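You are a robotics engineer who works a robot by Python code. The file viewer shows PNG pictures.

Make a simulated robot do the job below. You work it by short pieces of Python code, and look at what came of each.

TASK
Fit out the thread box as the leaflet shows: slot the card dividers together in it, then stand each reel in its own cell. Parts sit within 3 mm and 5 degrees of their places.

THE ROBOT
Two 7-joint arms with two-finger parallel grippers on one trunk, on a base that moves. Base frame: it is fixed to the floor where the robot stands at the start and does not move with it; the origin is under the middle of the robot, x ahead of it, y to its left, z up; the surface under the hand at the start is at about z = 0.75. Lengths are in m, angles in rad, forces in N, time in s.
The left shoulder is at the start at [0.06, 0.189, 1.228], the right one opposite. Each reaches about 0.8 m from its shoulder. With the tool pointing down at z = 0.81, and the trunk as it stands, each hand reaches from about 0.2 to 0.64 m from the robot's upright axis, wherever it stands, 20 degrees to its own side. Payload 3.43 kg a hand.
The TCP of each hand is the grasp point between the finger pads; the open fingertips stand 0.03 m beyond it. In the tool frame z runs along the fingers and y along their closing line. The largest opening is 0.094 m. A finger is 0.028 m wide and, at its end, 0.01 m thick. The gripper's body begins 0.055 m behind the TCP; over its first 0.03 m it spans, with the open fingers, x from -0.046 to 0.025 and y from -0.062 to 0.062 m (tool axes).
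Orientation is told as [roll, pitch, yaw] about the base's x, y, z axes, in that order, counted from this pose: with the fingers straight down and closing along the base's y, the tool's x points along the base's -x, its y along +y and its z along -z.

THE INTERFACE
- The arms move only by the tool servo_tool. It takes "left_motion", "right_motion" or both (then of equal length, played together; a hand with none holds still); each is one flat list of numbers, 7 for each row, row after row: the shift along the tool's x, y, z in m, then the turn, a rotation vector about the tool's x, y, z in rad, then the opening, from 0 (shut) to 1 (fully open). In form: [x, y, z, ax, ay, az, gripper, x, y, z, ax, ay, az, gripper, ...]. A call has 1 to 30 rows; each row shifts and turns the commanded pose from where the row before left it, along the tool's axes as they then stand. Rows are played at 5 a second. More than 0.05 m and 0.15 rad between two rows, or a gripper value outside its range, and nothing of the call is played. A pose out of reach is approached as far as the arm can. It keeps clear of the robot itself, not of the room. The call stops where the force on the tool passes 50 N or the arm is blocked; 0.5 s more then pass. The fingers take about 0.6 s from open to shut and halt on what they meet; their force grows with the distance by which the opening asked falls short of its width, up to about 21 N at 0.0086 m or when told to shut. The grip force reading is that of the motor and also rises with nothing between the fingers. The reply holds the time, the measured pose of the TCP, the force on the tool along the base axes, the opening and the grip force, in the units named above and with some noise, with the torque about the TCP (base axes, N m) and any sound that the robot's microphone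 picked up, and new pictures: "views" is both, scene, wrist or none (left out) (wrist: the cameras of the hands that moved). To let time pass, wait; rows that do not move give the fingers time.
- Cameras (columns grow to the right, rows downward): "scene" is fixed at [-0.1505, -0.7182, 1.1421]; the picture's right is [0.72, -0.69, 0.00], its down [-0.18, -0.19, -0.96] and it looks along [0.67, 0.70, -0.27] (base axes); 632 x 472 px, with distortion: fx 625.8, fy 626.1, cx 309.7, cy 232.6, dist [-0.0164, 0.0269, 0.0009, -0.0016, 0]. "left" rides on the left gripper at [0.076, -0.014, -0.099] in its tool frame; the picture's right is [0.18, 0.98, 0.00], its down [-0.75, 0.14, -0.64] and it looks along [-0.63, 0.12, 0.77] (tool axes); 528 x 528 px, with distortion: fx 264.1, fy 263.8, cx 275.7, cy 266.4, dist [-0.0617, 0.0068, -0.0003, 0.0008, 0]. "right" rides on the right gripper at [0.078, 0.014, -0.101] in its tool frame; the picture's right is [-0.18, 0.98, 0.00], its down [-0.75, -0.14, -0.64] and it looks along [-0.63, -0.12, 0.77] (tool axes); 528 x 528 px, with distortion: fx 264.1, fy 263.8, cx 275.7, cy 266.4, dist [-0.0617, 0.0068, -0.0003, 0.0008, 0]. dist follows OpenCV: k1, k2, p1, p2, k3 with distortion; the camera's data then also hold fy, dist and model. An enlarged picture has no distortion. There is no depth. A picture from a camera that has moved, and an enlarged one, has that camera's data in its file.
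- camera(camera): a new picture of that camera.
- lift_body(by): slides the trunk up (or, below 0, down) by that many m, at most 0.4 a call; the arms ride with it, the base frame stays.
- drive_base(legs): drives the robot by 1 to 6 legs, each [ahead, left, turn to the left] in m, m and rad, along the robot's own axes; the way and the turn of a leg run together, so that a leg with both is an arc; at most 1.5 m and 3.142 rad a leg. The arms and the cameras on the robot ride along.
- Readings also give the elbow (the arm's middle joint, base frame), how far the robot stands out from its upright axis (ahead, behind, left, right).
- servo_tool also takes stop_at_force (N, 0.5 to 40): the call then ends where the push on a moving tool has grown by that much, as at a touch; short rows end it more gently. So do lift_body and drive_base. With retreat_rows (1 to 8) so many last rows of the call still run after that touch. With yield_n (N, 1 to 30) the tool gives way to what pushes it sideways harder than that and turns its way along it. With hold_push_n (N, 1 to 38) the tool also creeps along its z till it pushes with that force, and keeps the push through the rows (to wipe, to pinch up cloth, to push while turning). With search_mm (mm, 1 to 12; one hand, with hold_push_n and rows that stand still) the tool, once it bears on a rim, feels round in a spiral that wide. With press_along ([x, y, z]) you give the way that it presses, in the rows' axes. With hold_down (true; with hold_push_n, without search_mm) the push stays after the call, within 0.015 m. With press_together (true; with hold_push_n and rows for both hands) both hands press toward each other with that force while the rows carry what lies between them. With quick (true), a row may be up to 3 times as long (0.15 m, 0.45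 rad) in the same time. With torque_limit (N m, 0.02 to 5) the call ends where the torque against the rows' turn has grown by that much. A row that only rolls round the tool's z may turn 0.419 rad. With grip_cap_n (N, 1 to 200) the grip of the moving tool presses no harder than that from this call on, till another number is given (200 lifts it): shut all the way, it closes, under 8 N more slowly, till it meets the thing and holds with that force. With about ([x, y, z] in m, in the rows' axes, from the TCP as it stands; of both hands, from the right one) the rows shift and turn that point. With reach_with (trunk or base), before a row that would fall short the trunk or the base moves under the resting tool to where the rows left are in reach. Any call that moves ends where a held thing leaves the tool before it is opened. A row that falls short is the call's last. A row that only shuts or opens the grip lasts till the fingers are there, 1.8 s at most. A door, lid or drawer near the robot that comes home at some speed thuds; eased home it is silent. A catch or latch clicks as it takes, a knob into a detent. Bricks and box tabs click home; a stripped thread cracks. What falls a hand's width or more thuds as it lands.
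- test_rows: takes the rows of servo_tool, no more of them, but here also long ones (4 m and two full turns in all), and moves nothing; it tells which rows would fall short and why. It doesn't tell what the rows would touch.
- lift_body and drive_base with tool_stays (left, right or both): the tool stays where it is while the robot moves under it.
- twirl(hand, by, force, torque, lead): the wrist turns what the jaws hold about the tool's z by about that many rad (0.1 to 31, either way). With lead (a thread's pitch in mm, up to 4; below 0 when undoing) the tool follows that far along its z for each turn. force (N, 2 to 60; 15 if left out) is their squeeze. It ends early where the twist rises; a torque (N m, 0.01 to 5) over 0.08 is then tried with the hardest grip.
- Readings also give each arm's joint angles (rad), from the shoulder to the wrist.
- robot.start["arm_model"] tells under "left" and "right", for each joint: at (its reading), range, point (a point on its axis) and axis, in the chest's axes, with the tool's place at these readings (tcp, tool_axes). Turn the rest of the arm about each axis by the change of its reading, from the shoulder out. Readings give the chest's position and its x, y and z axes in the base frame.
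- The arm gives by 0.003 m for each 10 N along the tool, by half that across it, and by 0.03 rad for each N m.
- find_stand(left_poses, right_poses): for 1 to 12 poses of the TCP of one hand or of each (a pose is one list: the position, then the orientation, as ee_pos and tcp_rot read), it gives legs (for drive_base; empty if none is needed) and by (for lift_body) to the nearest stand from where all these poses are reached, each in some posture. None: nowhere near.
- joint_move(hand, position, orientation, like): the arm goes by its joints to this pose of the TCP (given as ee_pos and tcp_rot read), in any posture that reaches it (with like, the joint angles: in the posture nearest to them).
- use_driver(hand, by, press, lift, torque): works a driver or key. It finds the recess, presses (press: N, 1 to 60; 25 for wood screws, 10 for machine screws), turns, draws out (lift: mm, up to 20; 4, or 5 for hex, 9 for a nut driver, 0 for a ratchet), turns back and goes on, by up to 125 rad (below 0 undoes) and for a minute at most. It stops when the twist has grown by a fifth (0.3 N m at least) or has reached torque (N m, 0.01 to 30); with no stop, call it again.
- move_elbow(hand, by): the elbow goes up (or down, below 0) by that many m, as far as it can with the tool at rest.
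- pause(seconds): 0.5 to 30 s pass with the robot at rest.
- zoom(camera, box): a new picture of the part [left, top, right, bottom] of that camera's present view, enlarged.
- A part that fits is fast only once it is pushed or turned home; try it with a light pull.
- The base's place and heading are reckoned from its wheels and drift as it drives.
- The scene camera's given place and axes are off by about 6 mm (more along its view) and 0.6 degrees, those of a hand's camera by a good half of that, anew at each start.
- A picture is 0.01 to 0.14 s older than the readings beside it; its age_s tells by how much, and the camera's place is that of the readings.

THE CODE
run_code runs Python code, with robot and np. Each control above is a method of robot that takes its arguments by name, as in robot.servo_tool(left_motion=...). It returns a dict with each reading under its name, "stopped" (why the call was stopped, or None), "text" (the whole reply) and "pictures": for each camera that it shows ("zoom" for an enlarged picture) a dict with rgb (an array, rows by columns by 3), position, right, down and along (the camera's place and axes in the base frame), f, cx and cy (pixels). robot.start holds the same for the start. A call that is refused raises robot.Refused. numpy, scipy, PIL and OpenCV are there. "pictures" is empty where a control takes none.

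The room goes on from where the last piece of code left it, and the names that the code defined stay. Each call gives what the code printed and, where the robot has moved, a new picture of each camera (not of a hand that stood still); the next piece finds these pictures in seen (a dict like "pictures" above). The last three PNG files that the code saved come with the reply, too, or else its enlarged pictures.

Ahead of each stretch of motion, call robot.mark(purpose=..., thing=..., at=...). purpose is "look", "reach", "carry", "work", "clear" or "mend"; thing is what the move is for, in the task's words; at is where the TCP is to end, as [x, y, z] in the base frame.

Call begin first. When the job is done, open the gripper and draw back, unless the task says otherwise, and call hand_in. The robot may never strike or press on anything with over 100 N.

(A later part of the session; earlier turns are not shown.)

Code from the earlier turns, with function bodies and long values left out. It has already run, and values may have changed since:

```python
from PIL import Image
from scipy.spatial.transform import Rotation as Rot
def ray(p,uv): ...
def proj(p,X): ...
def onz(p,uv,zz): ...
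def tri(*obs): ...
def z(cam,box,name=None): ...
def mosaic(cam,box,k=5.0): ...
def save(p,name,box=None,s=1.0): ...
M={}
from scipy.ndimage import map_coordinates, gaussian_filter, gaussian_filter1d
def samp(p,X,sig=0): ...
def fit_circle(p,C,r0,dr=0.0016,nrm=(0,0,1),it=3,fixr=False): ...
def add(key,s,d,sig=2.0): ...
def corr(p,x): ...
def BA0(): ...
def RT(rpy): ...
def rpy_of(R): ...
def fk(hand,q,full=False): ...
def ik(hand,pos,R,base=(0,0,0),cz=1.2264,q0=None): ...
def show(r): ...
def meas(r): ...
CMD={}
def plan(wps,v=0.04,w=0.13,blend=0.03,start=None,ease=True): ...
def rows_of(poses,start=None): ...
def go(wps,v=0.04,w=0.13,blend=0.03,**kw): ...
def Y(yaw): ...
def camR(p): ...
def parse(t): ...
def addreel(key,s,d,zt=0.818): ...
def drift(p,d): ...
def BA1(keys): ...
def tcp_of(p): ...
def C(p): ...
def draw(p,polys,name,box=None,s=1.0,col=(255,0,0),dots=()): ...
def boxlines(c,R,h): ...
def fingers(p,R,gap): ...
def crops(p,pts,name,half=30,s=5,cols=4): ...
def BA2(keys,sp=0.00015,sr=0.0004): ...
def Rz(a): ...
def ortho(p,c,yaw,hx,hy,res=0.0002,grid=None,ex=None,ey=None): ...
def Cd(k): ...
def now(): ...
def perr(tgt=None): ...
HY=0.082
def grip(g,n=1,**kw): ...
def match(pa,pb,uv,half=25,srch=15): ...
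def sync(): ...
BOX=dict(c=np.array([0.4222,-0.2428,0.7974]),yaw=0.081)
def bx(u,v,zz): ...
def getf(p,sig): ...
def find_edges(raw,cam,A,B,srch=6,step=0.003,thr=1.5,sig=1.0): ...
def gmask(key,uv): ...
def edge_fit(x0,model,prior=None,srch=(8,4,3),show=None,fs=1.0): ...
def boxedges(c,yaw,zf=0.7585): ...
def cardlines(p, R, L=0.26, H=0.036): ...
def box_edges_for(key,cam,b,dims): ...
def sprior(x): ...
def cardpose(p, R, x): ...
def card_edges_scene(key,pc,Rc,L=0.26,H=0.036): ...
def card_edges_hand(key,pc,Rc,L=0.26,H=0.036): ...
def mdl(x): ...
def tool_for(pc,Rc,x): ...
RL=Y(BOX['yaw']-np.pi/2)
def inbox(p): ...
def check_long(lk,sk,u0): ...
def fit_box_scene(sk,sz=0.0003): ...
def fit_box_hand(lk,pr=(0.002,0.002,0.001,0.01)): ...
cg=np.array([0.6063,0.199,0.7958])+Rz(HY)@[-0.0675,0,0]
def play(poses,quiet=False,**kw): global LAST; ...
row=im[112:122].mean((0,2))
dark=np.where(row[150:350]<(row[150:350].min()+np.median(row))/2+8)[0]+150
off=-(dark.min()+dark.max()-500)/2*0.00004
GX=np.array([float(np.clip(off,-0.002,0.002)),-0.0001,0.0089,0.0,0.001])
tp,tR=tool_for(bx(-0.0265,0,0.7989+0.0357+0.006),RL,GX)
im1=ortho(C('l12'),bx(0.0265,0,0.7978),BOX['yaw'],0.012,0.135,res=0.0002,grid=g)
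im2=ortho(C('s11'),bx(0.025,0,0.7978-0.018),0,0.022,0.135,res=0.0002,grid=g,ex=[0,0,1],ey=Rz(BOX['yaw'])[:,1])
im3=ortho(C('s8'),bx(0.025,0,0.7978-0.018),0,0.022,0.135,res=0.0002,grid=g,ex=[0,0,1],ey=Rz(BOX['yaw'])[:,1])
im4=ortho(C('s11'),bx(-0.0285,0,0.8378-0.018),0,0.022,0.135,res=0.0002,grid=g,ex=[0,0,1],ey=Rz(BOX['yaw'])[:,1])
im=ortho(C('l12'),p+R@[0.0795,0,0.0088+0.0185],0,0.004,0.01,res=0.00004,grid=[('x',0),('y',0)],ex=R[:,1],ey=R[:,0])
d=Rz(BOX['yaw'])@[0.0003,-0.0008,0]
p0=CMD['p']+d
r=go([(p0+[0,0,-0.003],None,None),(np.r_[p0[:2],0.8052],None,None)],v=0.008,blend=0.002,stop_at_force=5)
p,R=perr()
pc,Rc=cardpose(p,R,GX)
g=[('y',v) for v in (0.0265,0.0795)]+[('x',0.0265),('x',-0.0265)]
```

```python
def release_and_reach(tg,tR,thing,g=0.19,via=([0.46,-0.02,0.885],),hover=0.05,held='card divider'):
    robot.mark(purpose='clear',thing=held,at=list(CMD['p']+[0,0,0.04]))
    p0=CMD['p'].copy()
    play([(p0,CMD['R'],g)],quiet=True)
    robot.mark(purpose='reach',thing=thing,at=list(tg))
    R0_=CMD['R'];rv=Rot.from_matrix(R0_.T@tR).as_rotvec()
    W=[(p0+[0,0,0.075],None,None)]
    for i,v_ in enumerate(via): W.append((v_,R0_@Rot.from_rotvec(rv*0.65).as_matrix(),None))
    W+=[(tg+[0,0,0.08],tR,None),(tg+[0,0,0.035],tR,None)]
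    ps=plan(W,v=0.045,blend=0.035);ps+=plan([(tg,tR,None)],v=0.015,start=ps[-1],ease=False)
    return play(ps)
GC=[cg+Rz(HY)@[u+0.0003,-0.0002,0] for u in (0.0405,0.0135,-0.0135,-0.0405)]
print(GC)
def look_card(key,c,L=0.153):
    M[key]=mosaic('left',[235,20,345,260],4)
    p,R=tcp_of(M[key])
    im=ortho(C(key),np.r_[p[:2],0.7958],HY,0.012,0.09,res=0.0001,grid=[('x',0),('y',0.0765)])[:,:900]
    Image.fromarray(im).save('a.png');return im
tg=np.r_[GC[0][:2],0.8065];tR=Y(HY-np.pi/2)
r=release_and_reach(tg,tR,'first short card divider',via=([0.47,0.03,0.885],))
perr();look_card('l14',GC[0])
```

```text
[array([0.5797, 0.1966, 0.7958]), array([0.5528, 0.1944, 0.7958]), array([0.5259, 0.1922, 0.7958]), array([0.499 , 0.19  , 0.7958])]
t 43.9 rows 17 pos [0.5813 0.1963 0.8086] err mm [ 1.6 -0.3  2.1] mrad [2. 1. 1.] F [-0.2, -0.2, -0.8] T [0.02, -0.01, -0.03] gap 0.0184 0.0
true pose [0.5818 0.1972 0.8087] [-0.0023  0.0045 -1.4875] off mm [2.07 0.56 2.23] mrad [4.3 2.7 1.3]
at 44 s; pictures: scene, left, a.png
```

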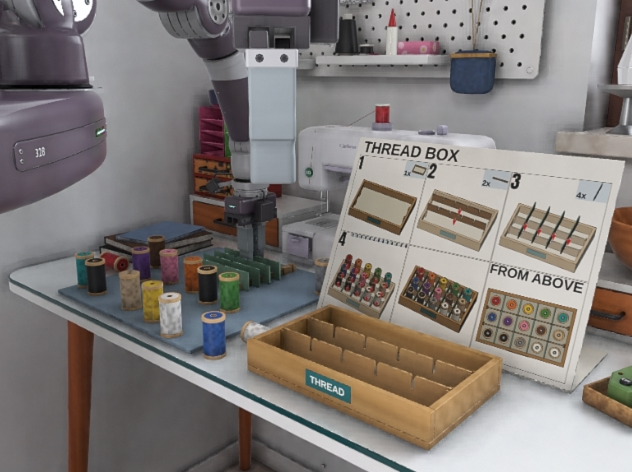

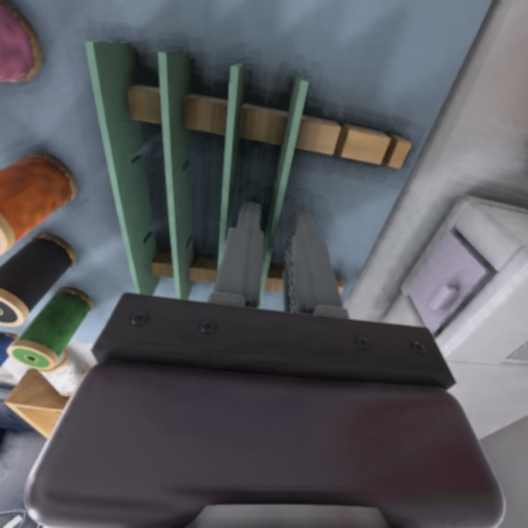

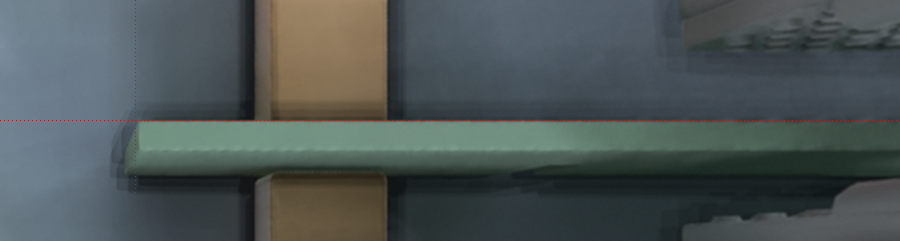

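```python
r=play([(CMD['p']+[-0.0006,0,0],CMD['R'],0.11),(CMD['p']+[-0.0006,0,0],CMD['R'],0.0)])
p,R=perr()
def card_in_grip(key,ztop=0.7958):
    M[key]=mosaic('left',[262,40,345,160],4)
    p,R=tcp_of(M[key]);d=p[2]-ztop
    im=ortho(C(key),p+R@[0.07,0,d],0,0.006,0.015,res=0.00005,grid=[('x',0),('y',0.0065)],ex=R[:,1],ey=R[:,0])
    Image.fromarray(im).save('a.png')
    gr=im[100:140].astype(float).mean(0);s=gr[:,1]-gr[:,2]*0.8
    s[168:173]=np.nan;s=np.interp(np.arange(len(s)),np.where(~np.isnan(s))[0],s[~np.isnan(s)])
    j=np.argmax(gaussian_filter1d(s,2,order=1)[100:260])+100
    end=0.07+0.015-j*0.00005;print('end at',end,'top at',d,'tool tilt',R[2])
    return end,d,R
print(card_in_grip('l15')[:2])
```

```text
t 44.9 rows 2 pos [0.5804 0.1972 0.8091] err mm [1.3 0.6 2.6] mrad [3. 6. 3.] F [-1.1, -1.0, 0.4] T [0.0, 0.02, 0.01] gap 0.0019 20.6
true pose [0.5799 0.197  0.8095] [-0.0044  0.0042 -1.4909] off mm [0.82 0.34 3.02] mrad [ 3.8  4.7 -2.1]
end at 0.07600000000000001 top at 0.013724454098868466 tool tilt [ 0.0042 -0.0044 -1.    ]
(np.float64(0.07600000000000001), np.float64(0.013724454098868466))
at 45 s; pictures: scene, left, a.png
```

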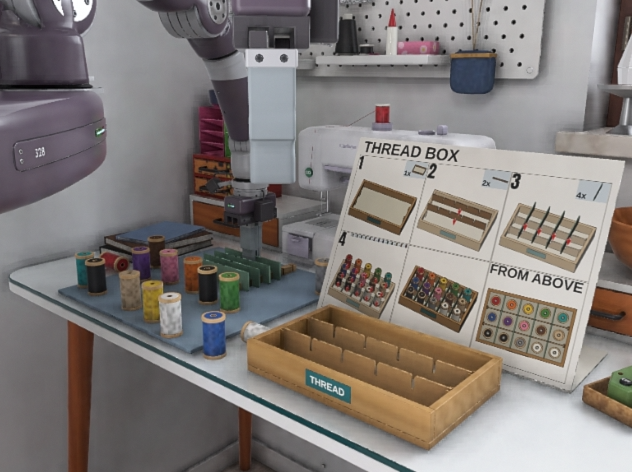

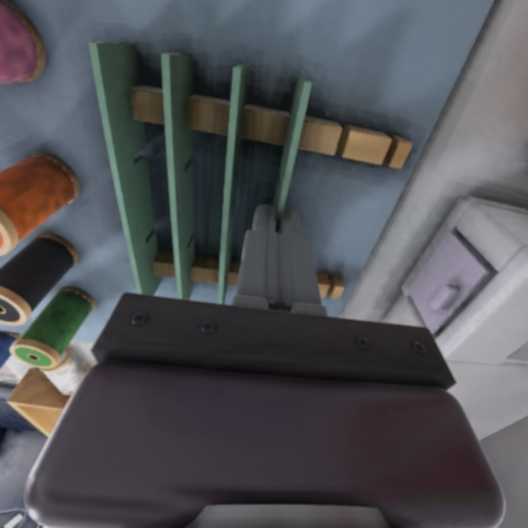

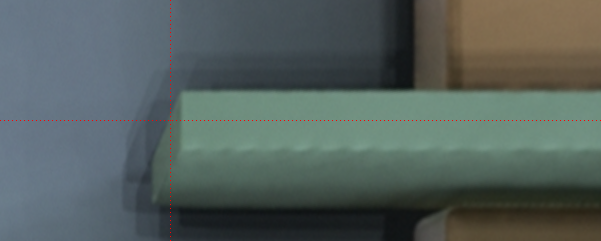

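```python
CMD['p']=CMD['p']+[0.0003,0,0.0023]
GX=np.array([-0.0007,0,0.0137,-0.0042,0.001])
RS=Y(BOX['yaw'])
def carry_short(v,thing):
    tp,tR=tool_for(bx(0,v,0.7989+0.0357+0.007),RS,GX)
    robot.mark(purpose='carry',thing=thing,at=list(tp-[0,0,0.043]))
    p0=CMD['p'].copy();R0_=CMD['R'];rv=Rot.from_matrix(R0_.T@tR).as_rotvec()
    ps=plan([(p0+[0,0,0.025],None,None)],v=0.0125,ease=False)
    Rm1=lambda s:R0_@Rot.from_rotvec(rv*s).as_matrix()
    ps+=plan([(p0+[0,0,0.085],None,None),([0.465,0.07,0.897],Rm1(0.35),None),(tp+[0,0,0.04],tR,None),(tp+[0,0,0.015],tR,None)],v=0.04,blend=0.035,start=ps[-1])
    ps+=plan([(tp,tR,None)],v=0.008,start=ps[-1],ease=False)
    return play(ps)
def check_short(lk,v):
    M[lk]=mosaic('left',[20,10,520,320],3.3)
    p,R=tcp_of(M[lk]);pc,Rc=cardpose(p,R,GX)
    x=fit_box_hand(lk,pr=(0.003,0.003,0.002,0.01))
    for s in (0.0767,0.0265,-0.0265,-0.0767):
        q=pc+Rc@[s,0,0.0357];print(s,'by pose',(inbox(q)*1000).round(1),'by view',(Rz(x[3]).T@(q-x[:3])*1000).round(1))
    g=[('y',a) for a in (-0.053,0,0.053)]+[('x',0.0265),('x',-0.0265),('x',-0.078),('x',0.078)]
    c=np.r_[pc[:2]+Rc[:2,2]*0.04,x[2]-0.0005]
    Image.fromarray(ortho(C(lk),c,rpy_of(Rc)[2],0.09,0.075,res=0.00016,grid=g)).save('a.png')
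    return x
r=carry_short(-0.0795+0.0004,'first short card divider')
perr();x=check_short('l16',-0.0795)
a=z('scene',[370,315,500,412],'b.png')
```

```text
t 50.1 rows 21 pos [ 0.4279 -0.3198  0.8529] err mm [ 0.7  1.6 -2.4] mrad [ 3.  0. -4.] F [-0.1, 0.0, -0.3] T [-0.05, -0.02, 0.03] gap 0.0019 21.5
true pose [ 0.4267 -0.3213  0.8539] [0.0014 0.005  0.0809] off mm [-0.5   0.06 -1.36] mrad [ 1.4  0.9 -1.6]
l16 box shift mm/mrad [-0.47 -1.35 -1.91 -3.41] [0.07 0.06 0.09 0.73]
0.0767 by pose [-77.2 -78.8   5.7] by view [-76.4 -77.8   7.6]
0.0265 by pose [-27.  -78.9   5.7] by view [-26.2 -77.7   7.6]
-0.0265 by pose [ 26.  -79.    5.6] by view [ 26.8 -77.6   7.5]
-0.0767 by pose [ 76.2 -79.    5.6] by view [ 77.  -77.5   7.5]
at 50 s; pictures: scene, left, a.png, b.png
```

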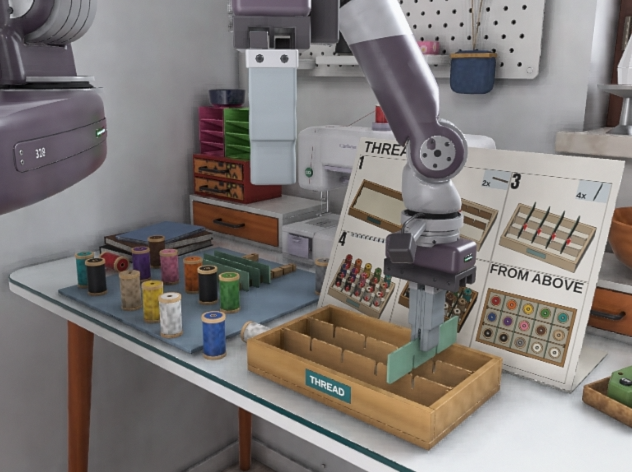

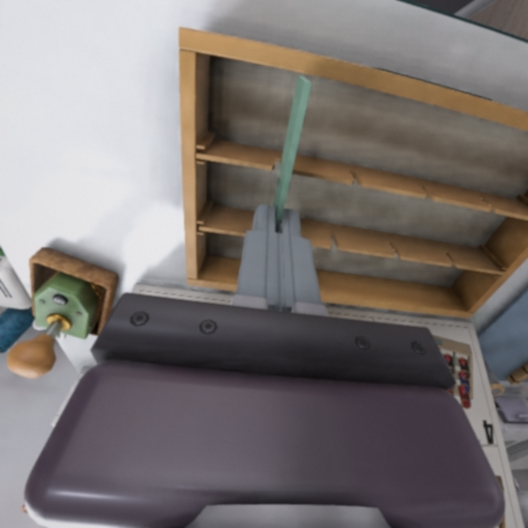

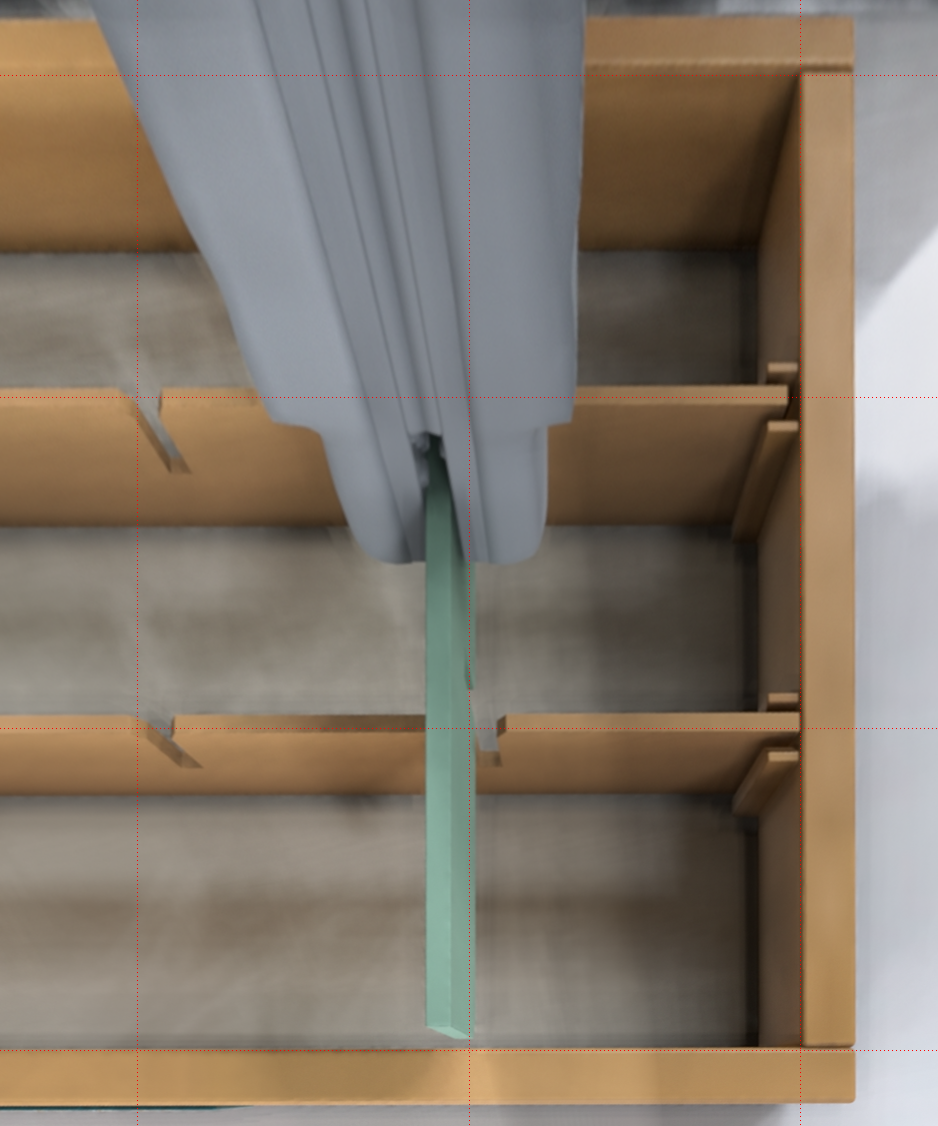

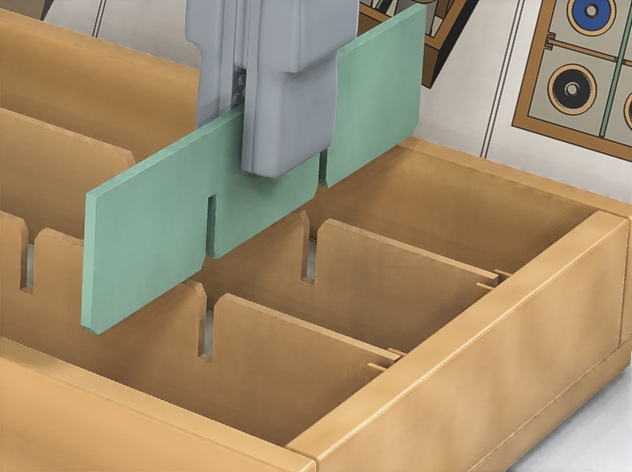

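```python
def insert(du,dv,thing,F=6,extra=0.0025):
    d=Rz(BOX['yaw'])@[du,dv,0];p0=CMD['p']+d
    zseat=0.7981+GX[2]
    robot.mark(purpose='work',thing=thing,at=list(np.r_[p0[:2],zseat]))
    r=go([(p0+[0,0,-0.003],None,None),(np.r_[p0[:2],zseat-extra],None,None)],v=0.008,blend=0.002,stop_at_force=F)
    p,R=perr();pc,Rc=cardpose(p,R,GX);print('top ends',inbox(pc+Rc@[0.0767,0,0])*1000,inbox(pc+Rc@[-0.0767,0,0])*1000)
    return r
r=insert(0,-0.0010,'first short card divider')
a=z('scene',[370,325,505,426],'a.png')
```

```text
t 52.8 rows 7 pos [ 0.4277 -0.3225  0.8116] err mm [ 0.4 -0.1  2.3] mrad [ 3.  0. -4.] F [1.3, -0.6, -0.6] T [0.02, -0.05, 0.0] gap 0.0019 21.5
    ["stopped in row 7 (left hand): the force on the tool changed by as much as was asked; the commanded pose now lies on the row's line, as far along as the tool got"]
true pose [ 0.4265 -0.3223  0.8121] [0.0004 0.0022 0.0809] off mm [-0.79  0.08  0.54] mrad [ 0.6 -2.  -1.6]
top ends [-77.4571 -79.8245  -0.615 ] [ 75.9424 -80.0711  -0.304 ]
at 53 s; pictures: scene, left, a.png
```

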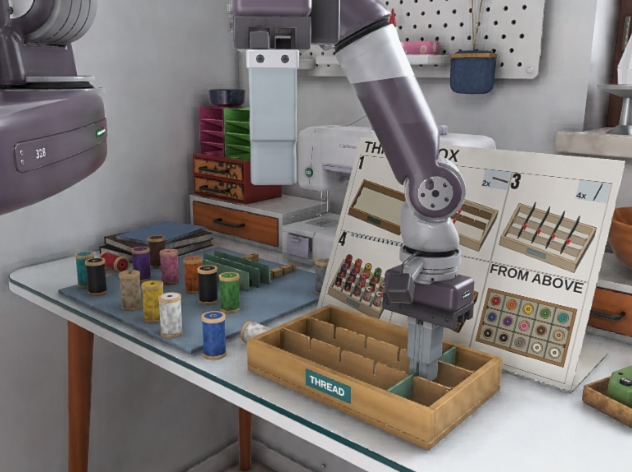

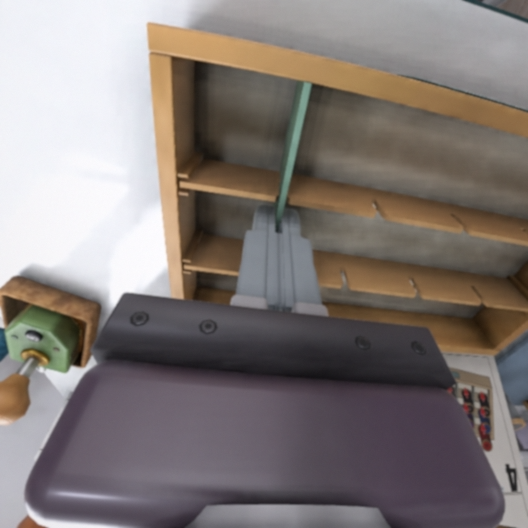

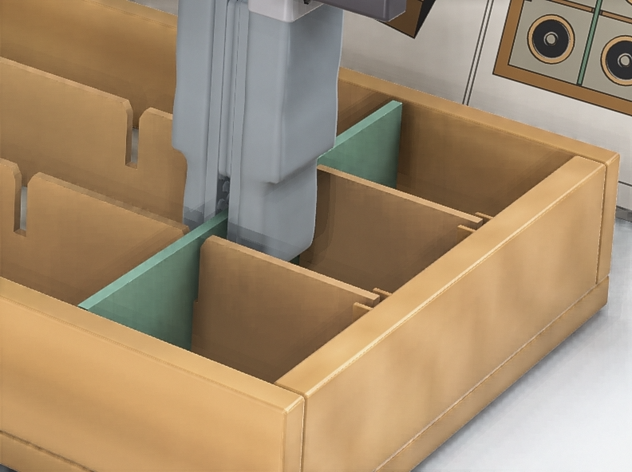

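```python
tg=np.r_[GC[1][:2],0.8065];tR=Y(HY-np.pi/2)
r=release_and_reach(tg,tR,'second short card divider',via=([0.465,0.02,0.89],))
perr();look_card('l17',GC[1])
```

```text
t 57.8 rows 19 pos [0.5528 0.1941 0.8069] err mm [ 0.  -0.3  0.4] mrad [2. 2. 5.] F [0.2, -0.3, 1.3] T [0.0, 0.01, 0.01] gap 0.0182 0.1
true pose [0.5542 0.1944 0.8073] [-0.0006  0.0005 -1.4867] off mm [1.45 0.   0.76] mrad [0.4 0.6 2.1]
at 58 s; pictures: scene, left, a.png
```

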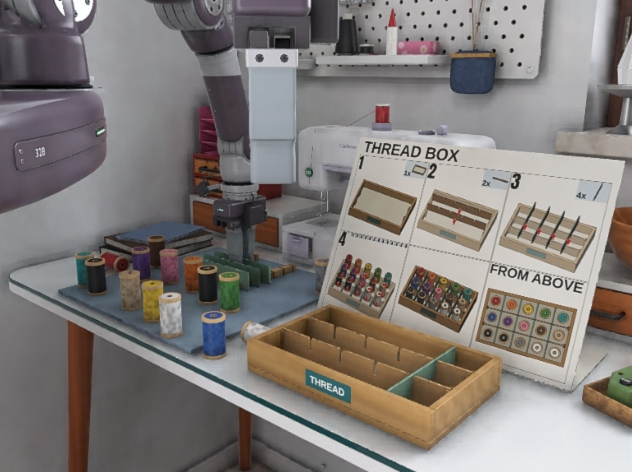

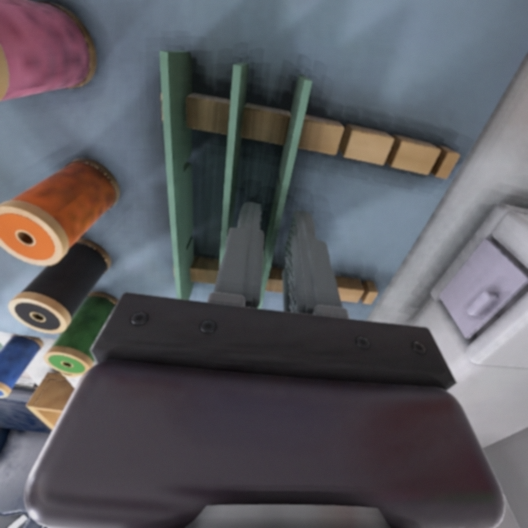

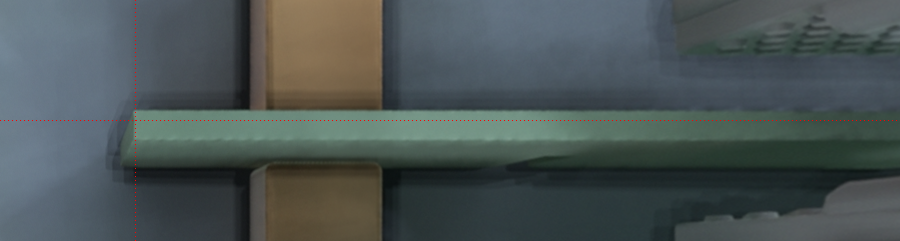

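```python
def grip_short(key):
    global GX
    r=grip(0.0);perr()
    end,d,R=card_in_grip(key)
    GX=np.array([end-0.0767,0,d,-R[2,0],0.001]);print(GX)
    return abs(GX[0])<0.003 and 0.001<r['left_finger_gap']<0.0035
if grip_short('l18'):
    r=carry_short(-0.0265,'second short card divider')
    perr();x=check_short('l19',-0.0265)
    a=z('scene',[345,305,475,402],'b.png')
```

```text
t 58.9 rows 1 pos [0.5529 0.1944 0.8073] err mm [ 0.1 -0.   0.8] mrad [2. 6. 4.] F [-1.0, 0.4, 0.4] T [0.05, 0.05, -0.04] gap 0.0019 20.9
true pose [0.553  0.1942 0.8095] [-0.0039  0.0023 -1.4869] off mm [ 0.19 -0.25  2.97] mrad [1.9 4.1 1.9]
end at 0.0758 top at 0.01367314178458201 tool tilt [ 0.0023 -0.0039 -1.    ]
[-0.0009  0.      0.0137 -0.0023  0.001 ]
t 63.5 rows 20 pos [ 0.4231 -0.2687  0.8549] err mm [ 0.4  0.3 -0.4] mrad [ 3. -1. -4.] F [-0.8, 0.6, 0.3] T [0.0, 0.02, -0.03] gap 0.0023 20.9
true pose [ 0.4212 -0.2686  0.8537] [0.0032 0.0025 0.0798] off mm [-1.54  0.37 -1.62] mrad [ 3.1  0.5 -2.7]
l19 box shift mm/mrad [-0.11  0.26 -2.88  1.52] [0.06 0.06 0.08 0.68]
0.0767 by pose [-78.2 -25.6   5.4] by view [-78.2 -25.8   8.3]
0.0265 by pose [-28.  -25.8   5.4] by view [-28.  -26.    8.3]
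-0.0265 by pose [ 25.  -25.9   5.4] by view [ 25.  -26.2   8.2]
-0.0767 by pose [ 75.2 -26.1   5.4] by view [ 75.2 -26.4   8.2]
at 64 s; pictures: scene, left, a.png, b.png
```

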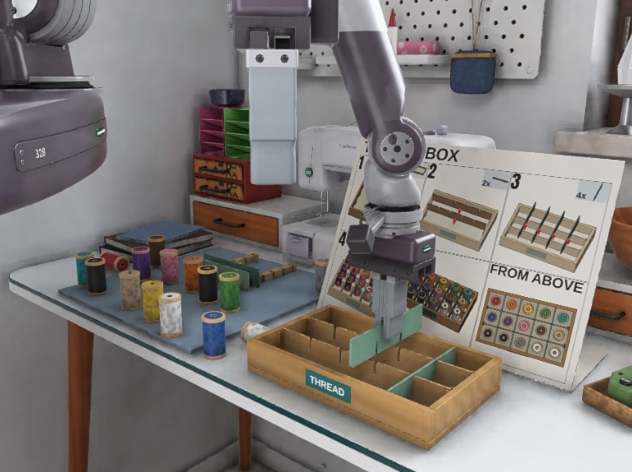

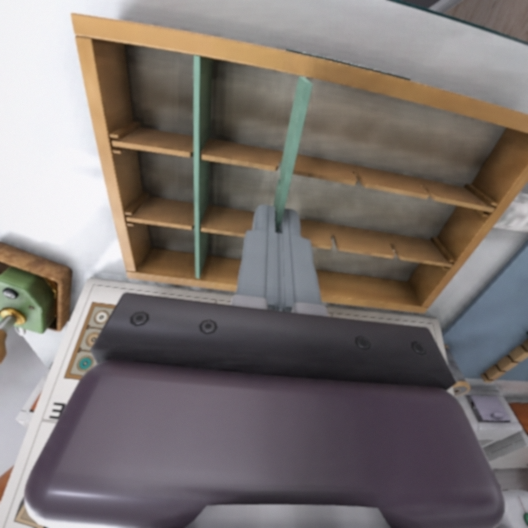

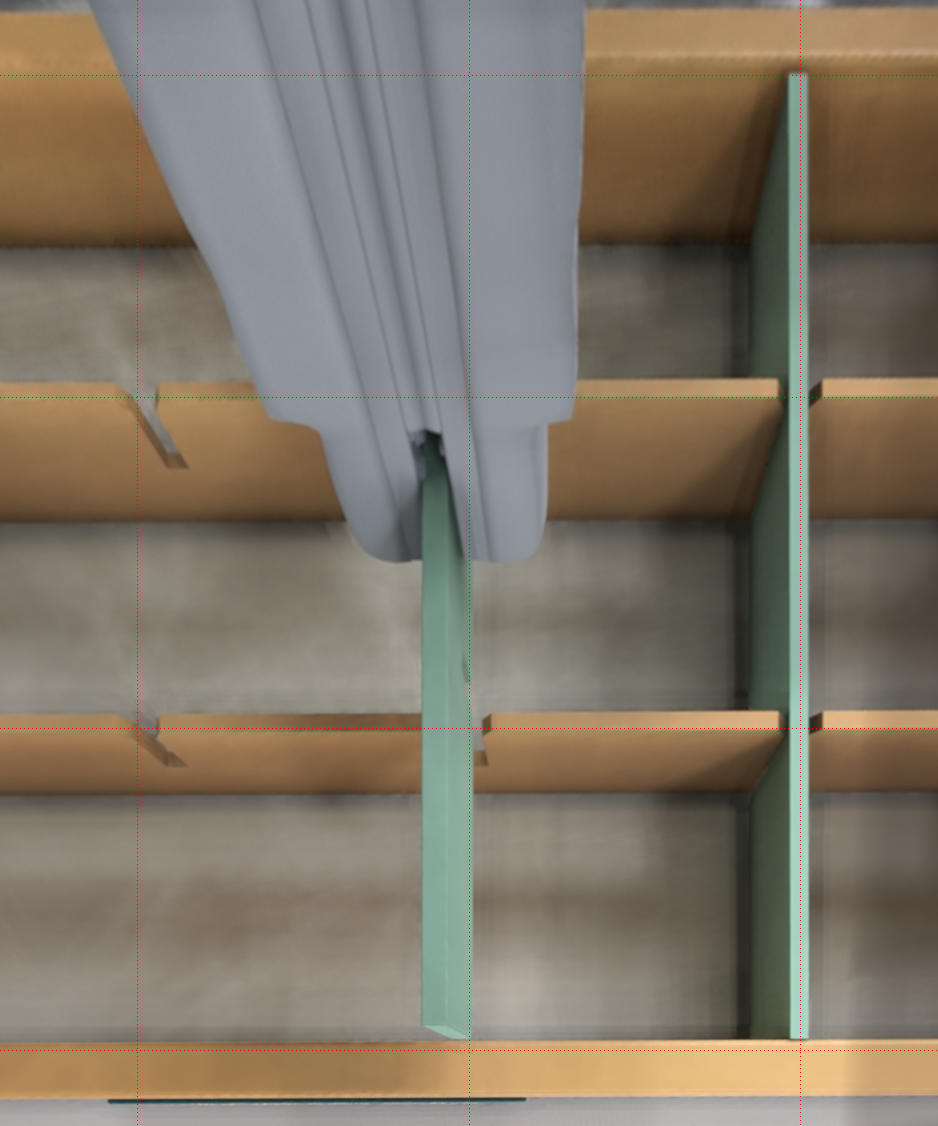

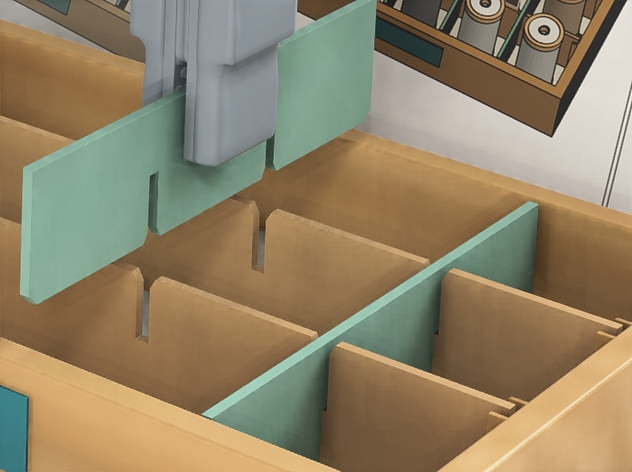

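```python
r=insert(0.0010,0.0,'second short card divider',extra=0.0035)
a=z('scene',[345,315,490,423],'a.png')
```

```text
t 65.9 rows 7 pos [ 0.4242 -0.2691  0.8092] err mm [ 0.5 -0.2  0.9] mrad [ 3. -3. -2.] F [0.3, 0.8, 4.4] T [0.02, -0.04, 0.02] gap 0.0023 20.5
true pose [ 0.423  -0.2685  0.8095] [0.0027 0.002  0.0785] off mm [-0.65  0.44  1.21] mrad [ 2.7 -0.1 -4. ]
top ends [-76.3096 -25.6652  -3.1091] [ 77.0892 -26.2798  -3.0648]
at 66 s; pictures: scene, left, a.png
```

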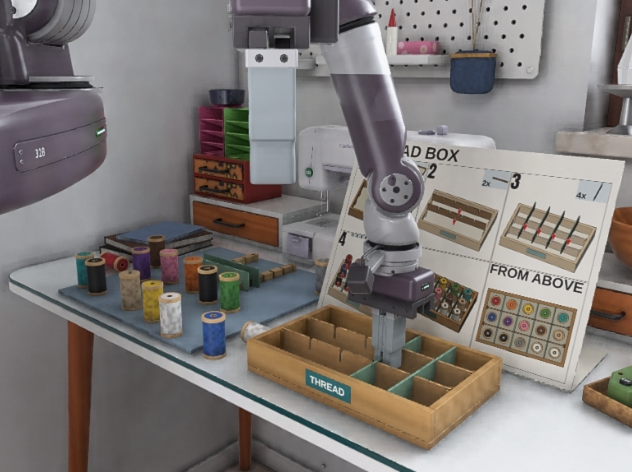

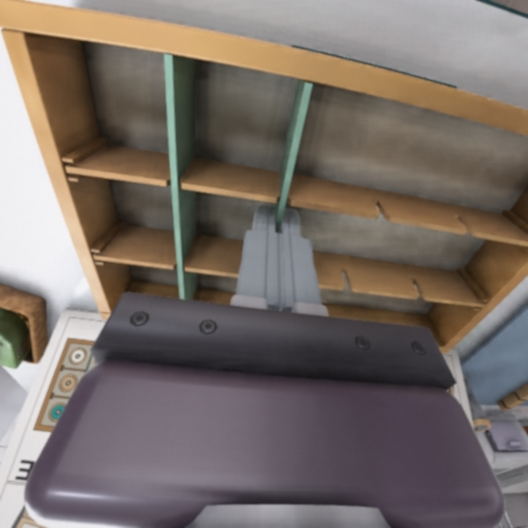

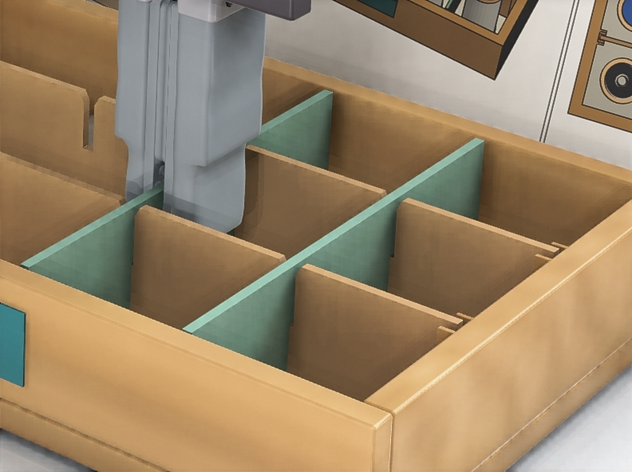

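```python
tg=np.r_[GC[2][:2],0.8065];tR=Y(HY-np.pi/2)
r=release_and_reach(tg,tR,'third short card divider',via=([0.465,0.03,0.89],))
perr();look_card('l20',GC[2])
```

```text
t 71.1 rows 19 pos [0.5258 0.1922 0.8078] err mm [-0.1  0.   1.3] mrad [2. 6. 2.] F [-1.1, -0.6, -0.3] T [0.0, 0.0, 0.02] gap 0.0178 0.0
true pose [0.5274 0.1939 0.8076] [-0.0067  0.003  -1.4902] off mm [1.47 1.74 1.08] mrad [ 2.5  7.  -1.4]
at 71 s; pictures: scene, left, a.png
```

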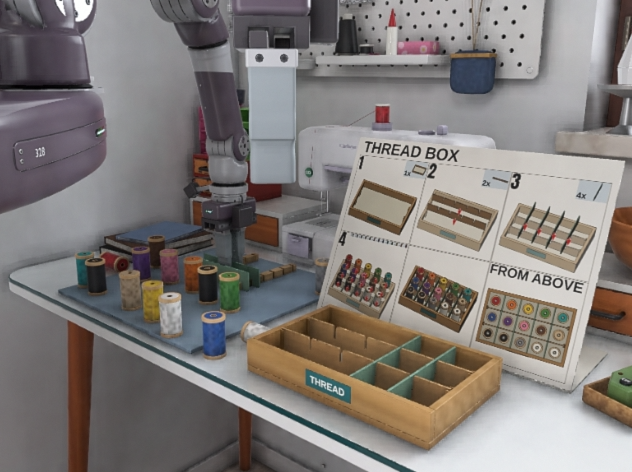

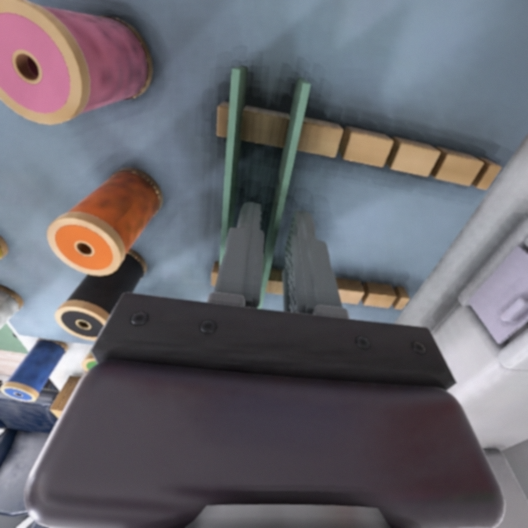

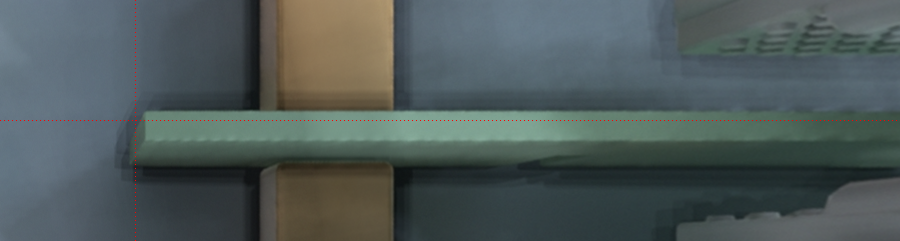

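```python
if grip_short('l21'):
    r=carry_short(0.0265,'third short card divider')
    perr();x=check_short('l22',0.0265)
    a=z('scene',[315,295,445,392],'b.png')
```

```text
t 71.6 rows 1 pos [0.5254 0.1922 0.8078] err mm [-0.5  0.   1.3] mrad [10.  2.  1.] F [0.5, 0.6, 0.2] T [-0.03, -0.03, -0.01] gap 0.002 20.8
true pose [0.5259 0.1938 0.8077] [-0.0032  0.0085 -1.4912] off mm [-0.    1.6   1.21] mrad [ 8.2  3.9 -2.4]
end at 0.07545 top at 0.011914789097705936 tool tilt [ 0.0085 -0.0032 -1.    ]
[-0.0013  0.      0.0119 -0.0085  0.001 ]
t 76.0 rows 19 pos [ 0.4182 -0.2177  0.8535] err mm [ 0.1 -1.5 -0. ] mrad [ 5.  2. -3.] F [0.2, -0.2, -0.2] T [0.05, 0.02, -0.01] gap 0.0022 21.0
true pose [ 0.418  -0.2173  0.8536] [0.0053 0.0111 0.0798] off mm [-0.12 -1.1   0.12] mrad [ 5.   3.  -2.8]
l22 box shift mm/mrad [ 0.95 -0.83 -0.99  1.04] [0.05 0.07 0.08 0.76]
0.0767 by pose [-77.   25.9   7.3] by view [-77.9  26.9   8.3]
0.0265 by pose [-26.8  25.7   7.2] by view [-27.7  26.7   8.2]
-0.0265 by pose [26.2 25.6  7. ] by view [25.3 26.5  8. ]
-0.0767 by pose [76.4 25.5  6.9] by view [75.5 26.3  7.9]
at 76 s; pictures: scene, left, a.png, b.png
```

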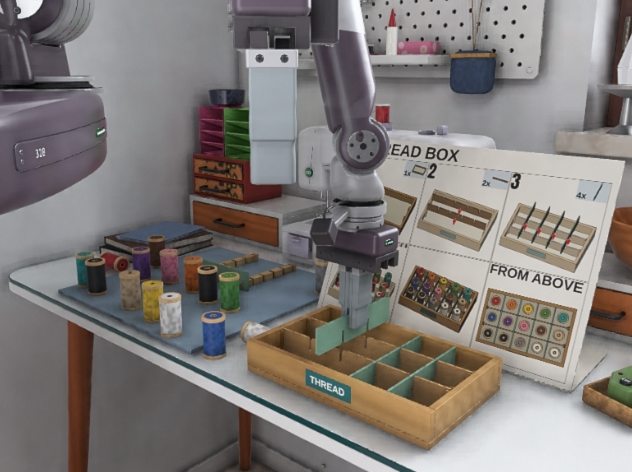

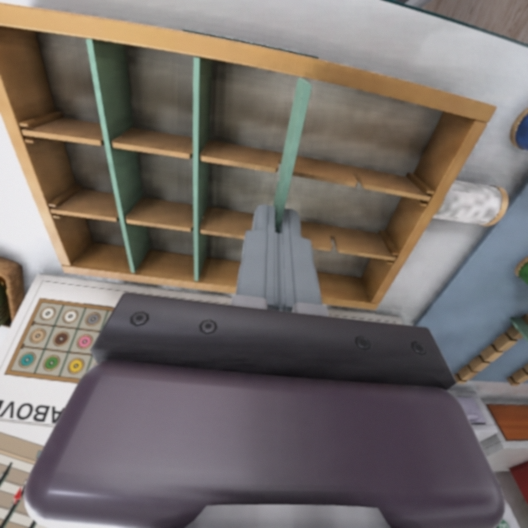

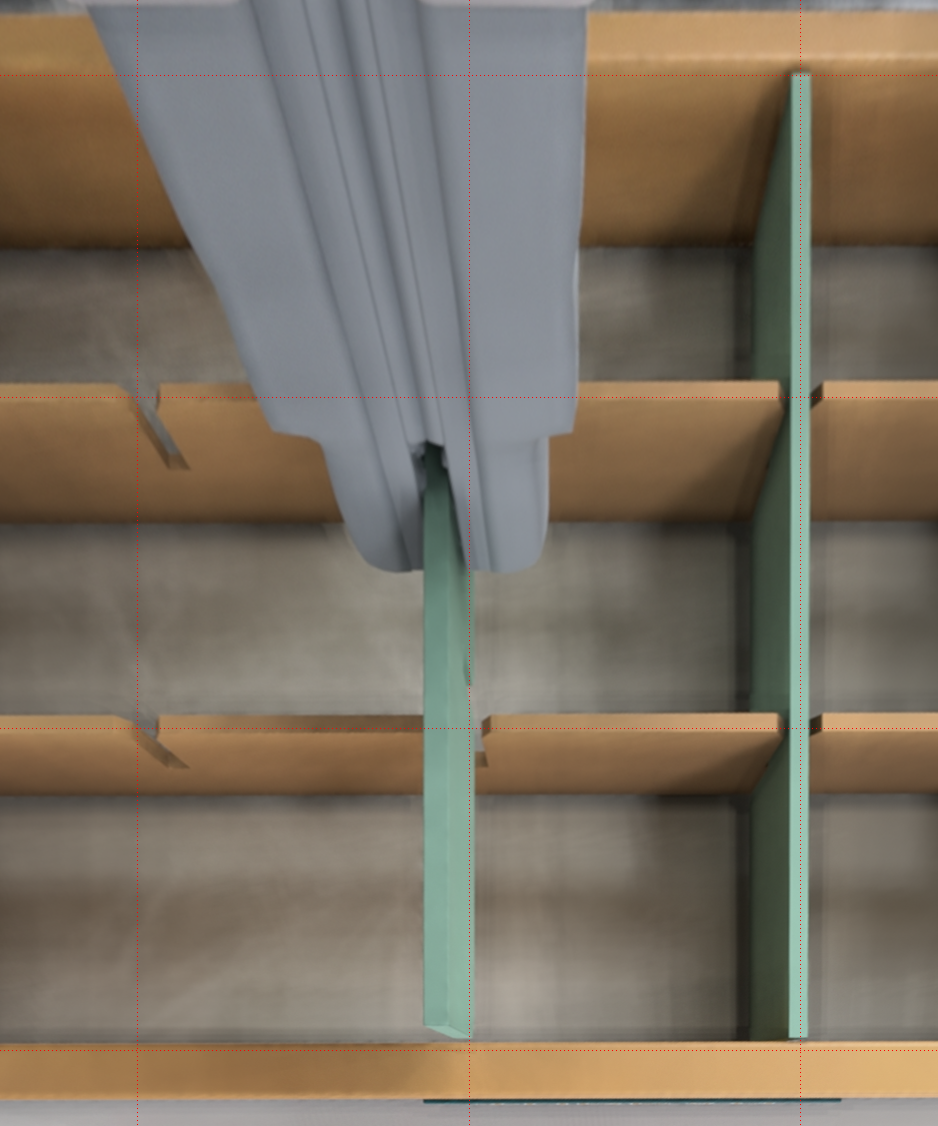

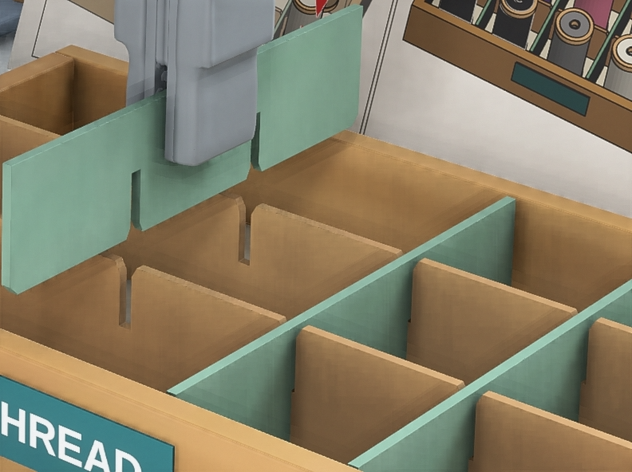

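```python
r=insert(0.0008,0.0,'third short card divider',extra=0.003)
a=z('scene',[315,305,460,413],'a.png')
```

```text
t 78.7 rows 7 pos [ 0.4187 -0.2177  0.8081] err mm [-0.2 -1.6  1.1] mrad [ 5. -0. -3.] F [0.4, 0.3, 1.0] T [0.01, -0.05, 0.0] gap 0.0022 20.7
    ["stopped in row 7 (left hand): the force on the tool changed by as much as was asked; the commanded pose now lies on the row's line, as far along as the tool got"]
true pose [ 0.4187 -0.2178  0.8101] [0.0051 0.0082 0.0815] off mm [-0.16 -1.73  1.95] mrad [ 5.1  0.2 -1.1]
top ends [-76.1984  24.9294  -0.7909] [77.2015 24.7675 -0.751 ]
at 79 s; pictures: scene, left, a.png
```

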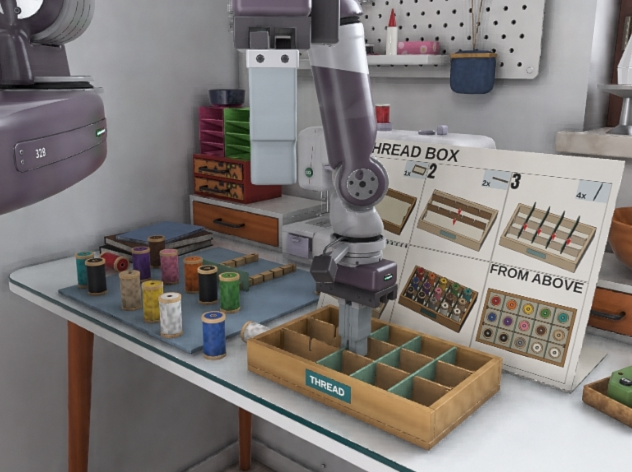

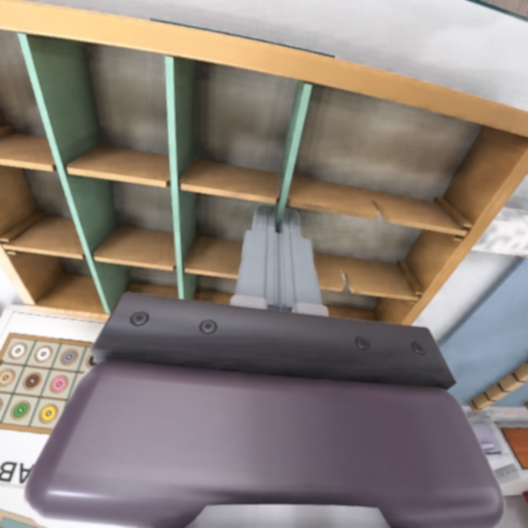

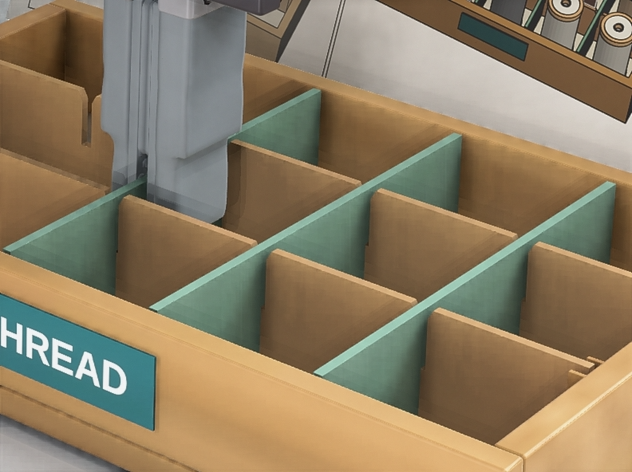

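```python
tg=np.r_[GC[3][:2],0.8065]+[0,-0.0007,0];tR=Y(HY-np.pi/2)
r=release_and_reach(tg,tR,'fourth short card divider',via=([0.46,0.04,0.89],))
perr();look_card('l23',GC[3])
```

```text
t 83.6 rows 19 pos [0.5    0.1875 0.808 ] err mm [ 1.  -1.8  1.5] mrad [5. 4. 1.] F [0.2, 0.4, -0.4] T [-0.02, 0.0, 0.04] gap 0.0182 0.1
true pose [0.5005 0.1904 0.808 ] [-0.0037  0.0043 -1.4888] off mm [1.48 1.14 1.52] mrad [4. 4. 0.]
at 84 s; pictures: scene, left, a.png
```

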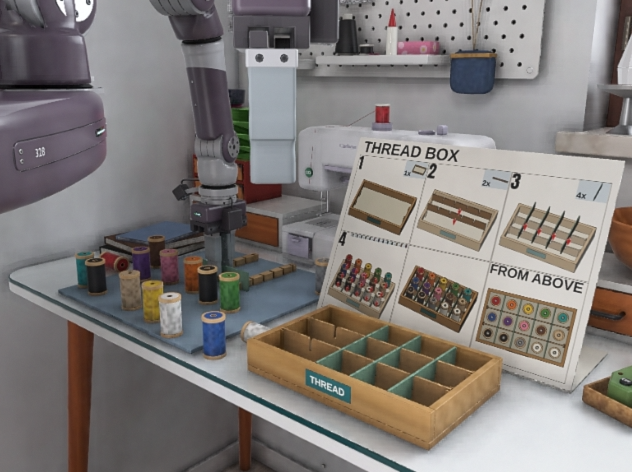

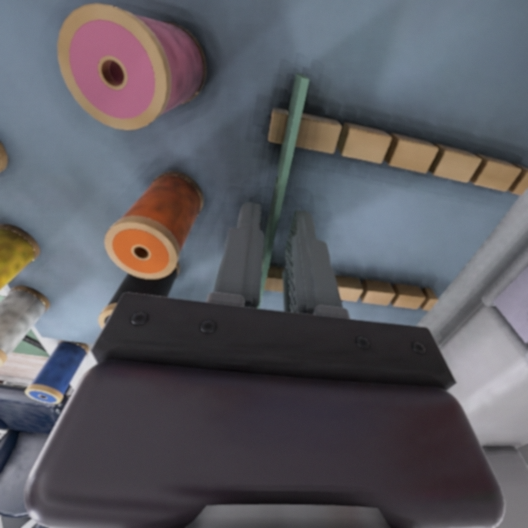

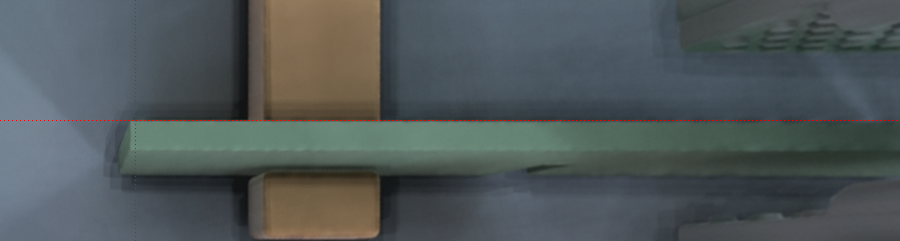

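```python
M['l24']=mosaic('left',[40,0,220,300],3)
r=play([(CMD['p']+[-0.0007,0,0],CMD['R'],0.11)])
if grip_short('l25'):
    r=carry_short(0.0795,'fourth short card divider')
    perr();x=check_short('l26',0.0795)
    a=z('scene',[285,285,415,382],'b.png')
```

```text
t 84.3 rows 1 pos [0.5003 0.189  0.8088] err mm [ 2.  -0.3  2.3] mrad [5. 4. 1.] F [-0.8, -0.4, 0.6] T [0.0, 0.02, 0.0] gap 0.0107 0.1
t 84.9 rows 1 pos [0.5003 0.1885 0.8086] err mm [ 2.  -0.8  2.1] mrad [4. 6. 1.] F [1.0, -0.6, 0.2] T [-0.03, 0.01, 0.01] gap 0.0022 20.5
true pose [0.4988 0.1896 0.807 ] [-0.0063  0.0039 -1.4894] off mm [0.48 0.36 0.52] mrad [ 3.4  6.6 -0.6]
end at 0.07745 top at 0.011218000521422078 tool tilt [ 0.0039 -0.0063 -1.    ]
[ 0.0008  0.      0.0112 -0.0039  0.001 ]
t 89.3 rows 19 pos [ 0.4181 -0.1639  0.8531] err mm [ 2.4 -0.7  0.3] mrad [ 2.  3. -1.] F [0.6, -0.2, -0.7] T [-0.02, -0.02, -0.04] gap 0.0022 20.9
true pose [ 0.417  -0.1646  0.8538] [0.0023 0.007  0.0818] off mm [ 1.25 -1.39  0.99] mrad [ 2.   3.3 -0.7]
l26 box shift mm/mrad [ 0.4  -0.92 -0.62  5.66] [0.06 0.09 0.11 0.69]
0.0767 by pose [-75.7  78.2   8.2] by view [-75.6  79.5   8.9]
0.0265 by pose [-25.5  78.1   8.1] by view [-25.4  79.2   8.7]
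-0.0265 by pose [27.5 78.1  7.9] by view [27.6 78.9  8.5]
-0.0767 by pose [77.7 78.1  7.8] by view [77.8 78.6  8.4]
at 89 s; pictures: scene, left, a.png, b.png
```

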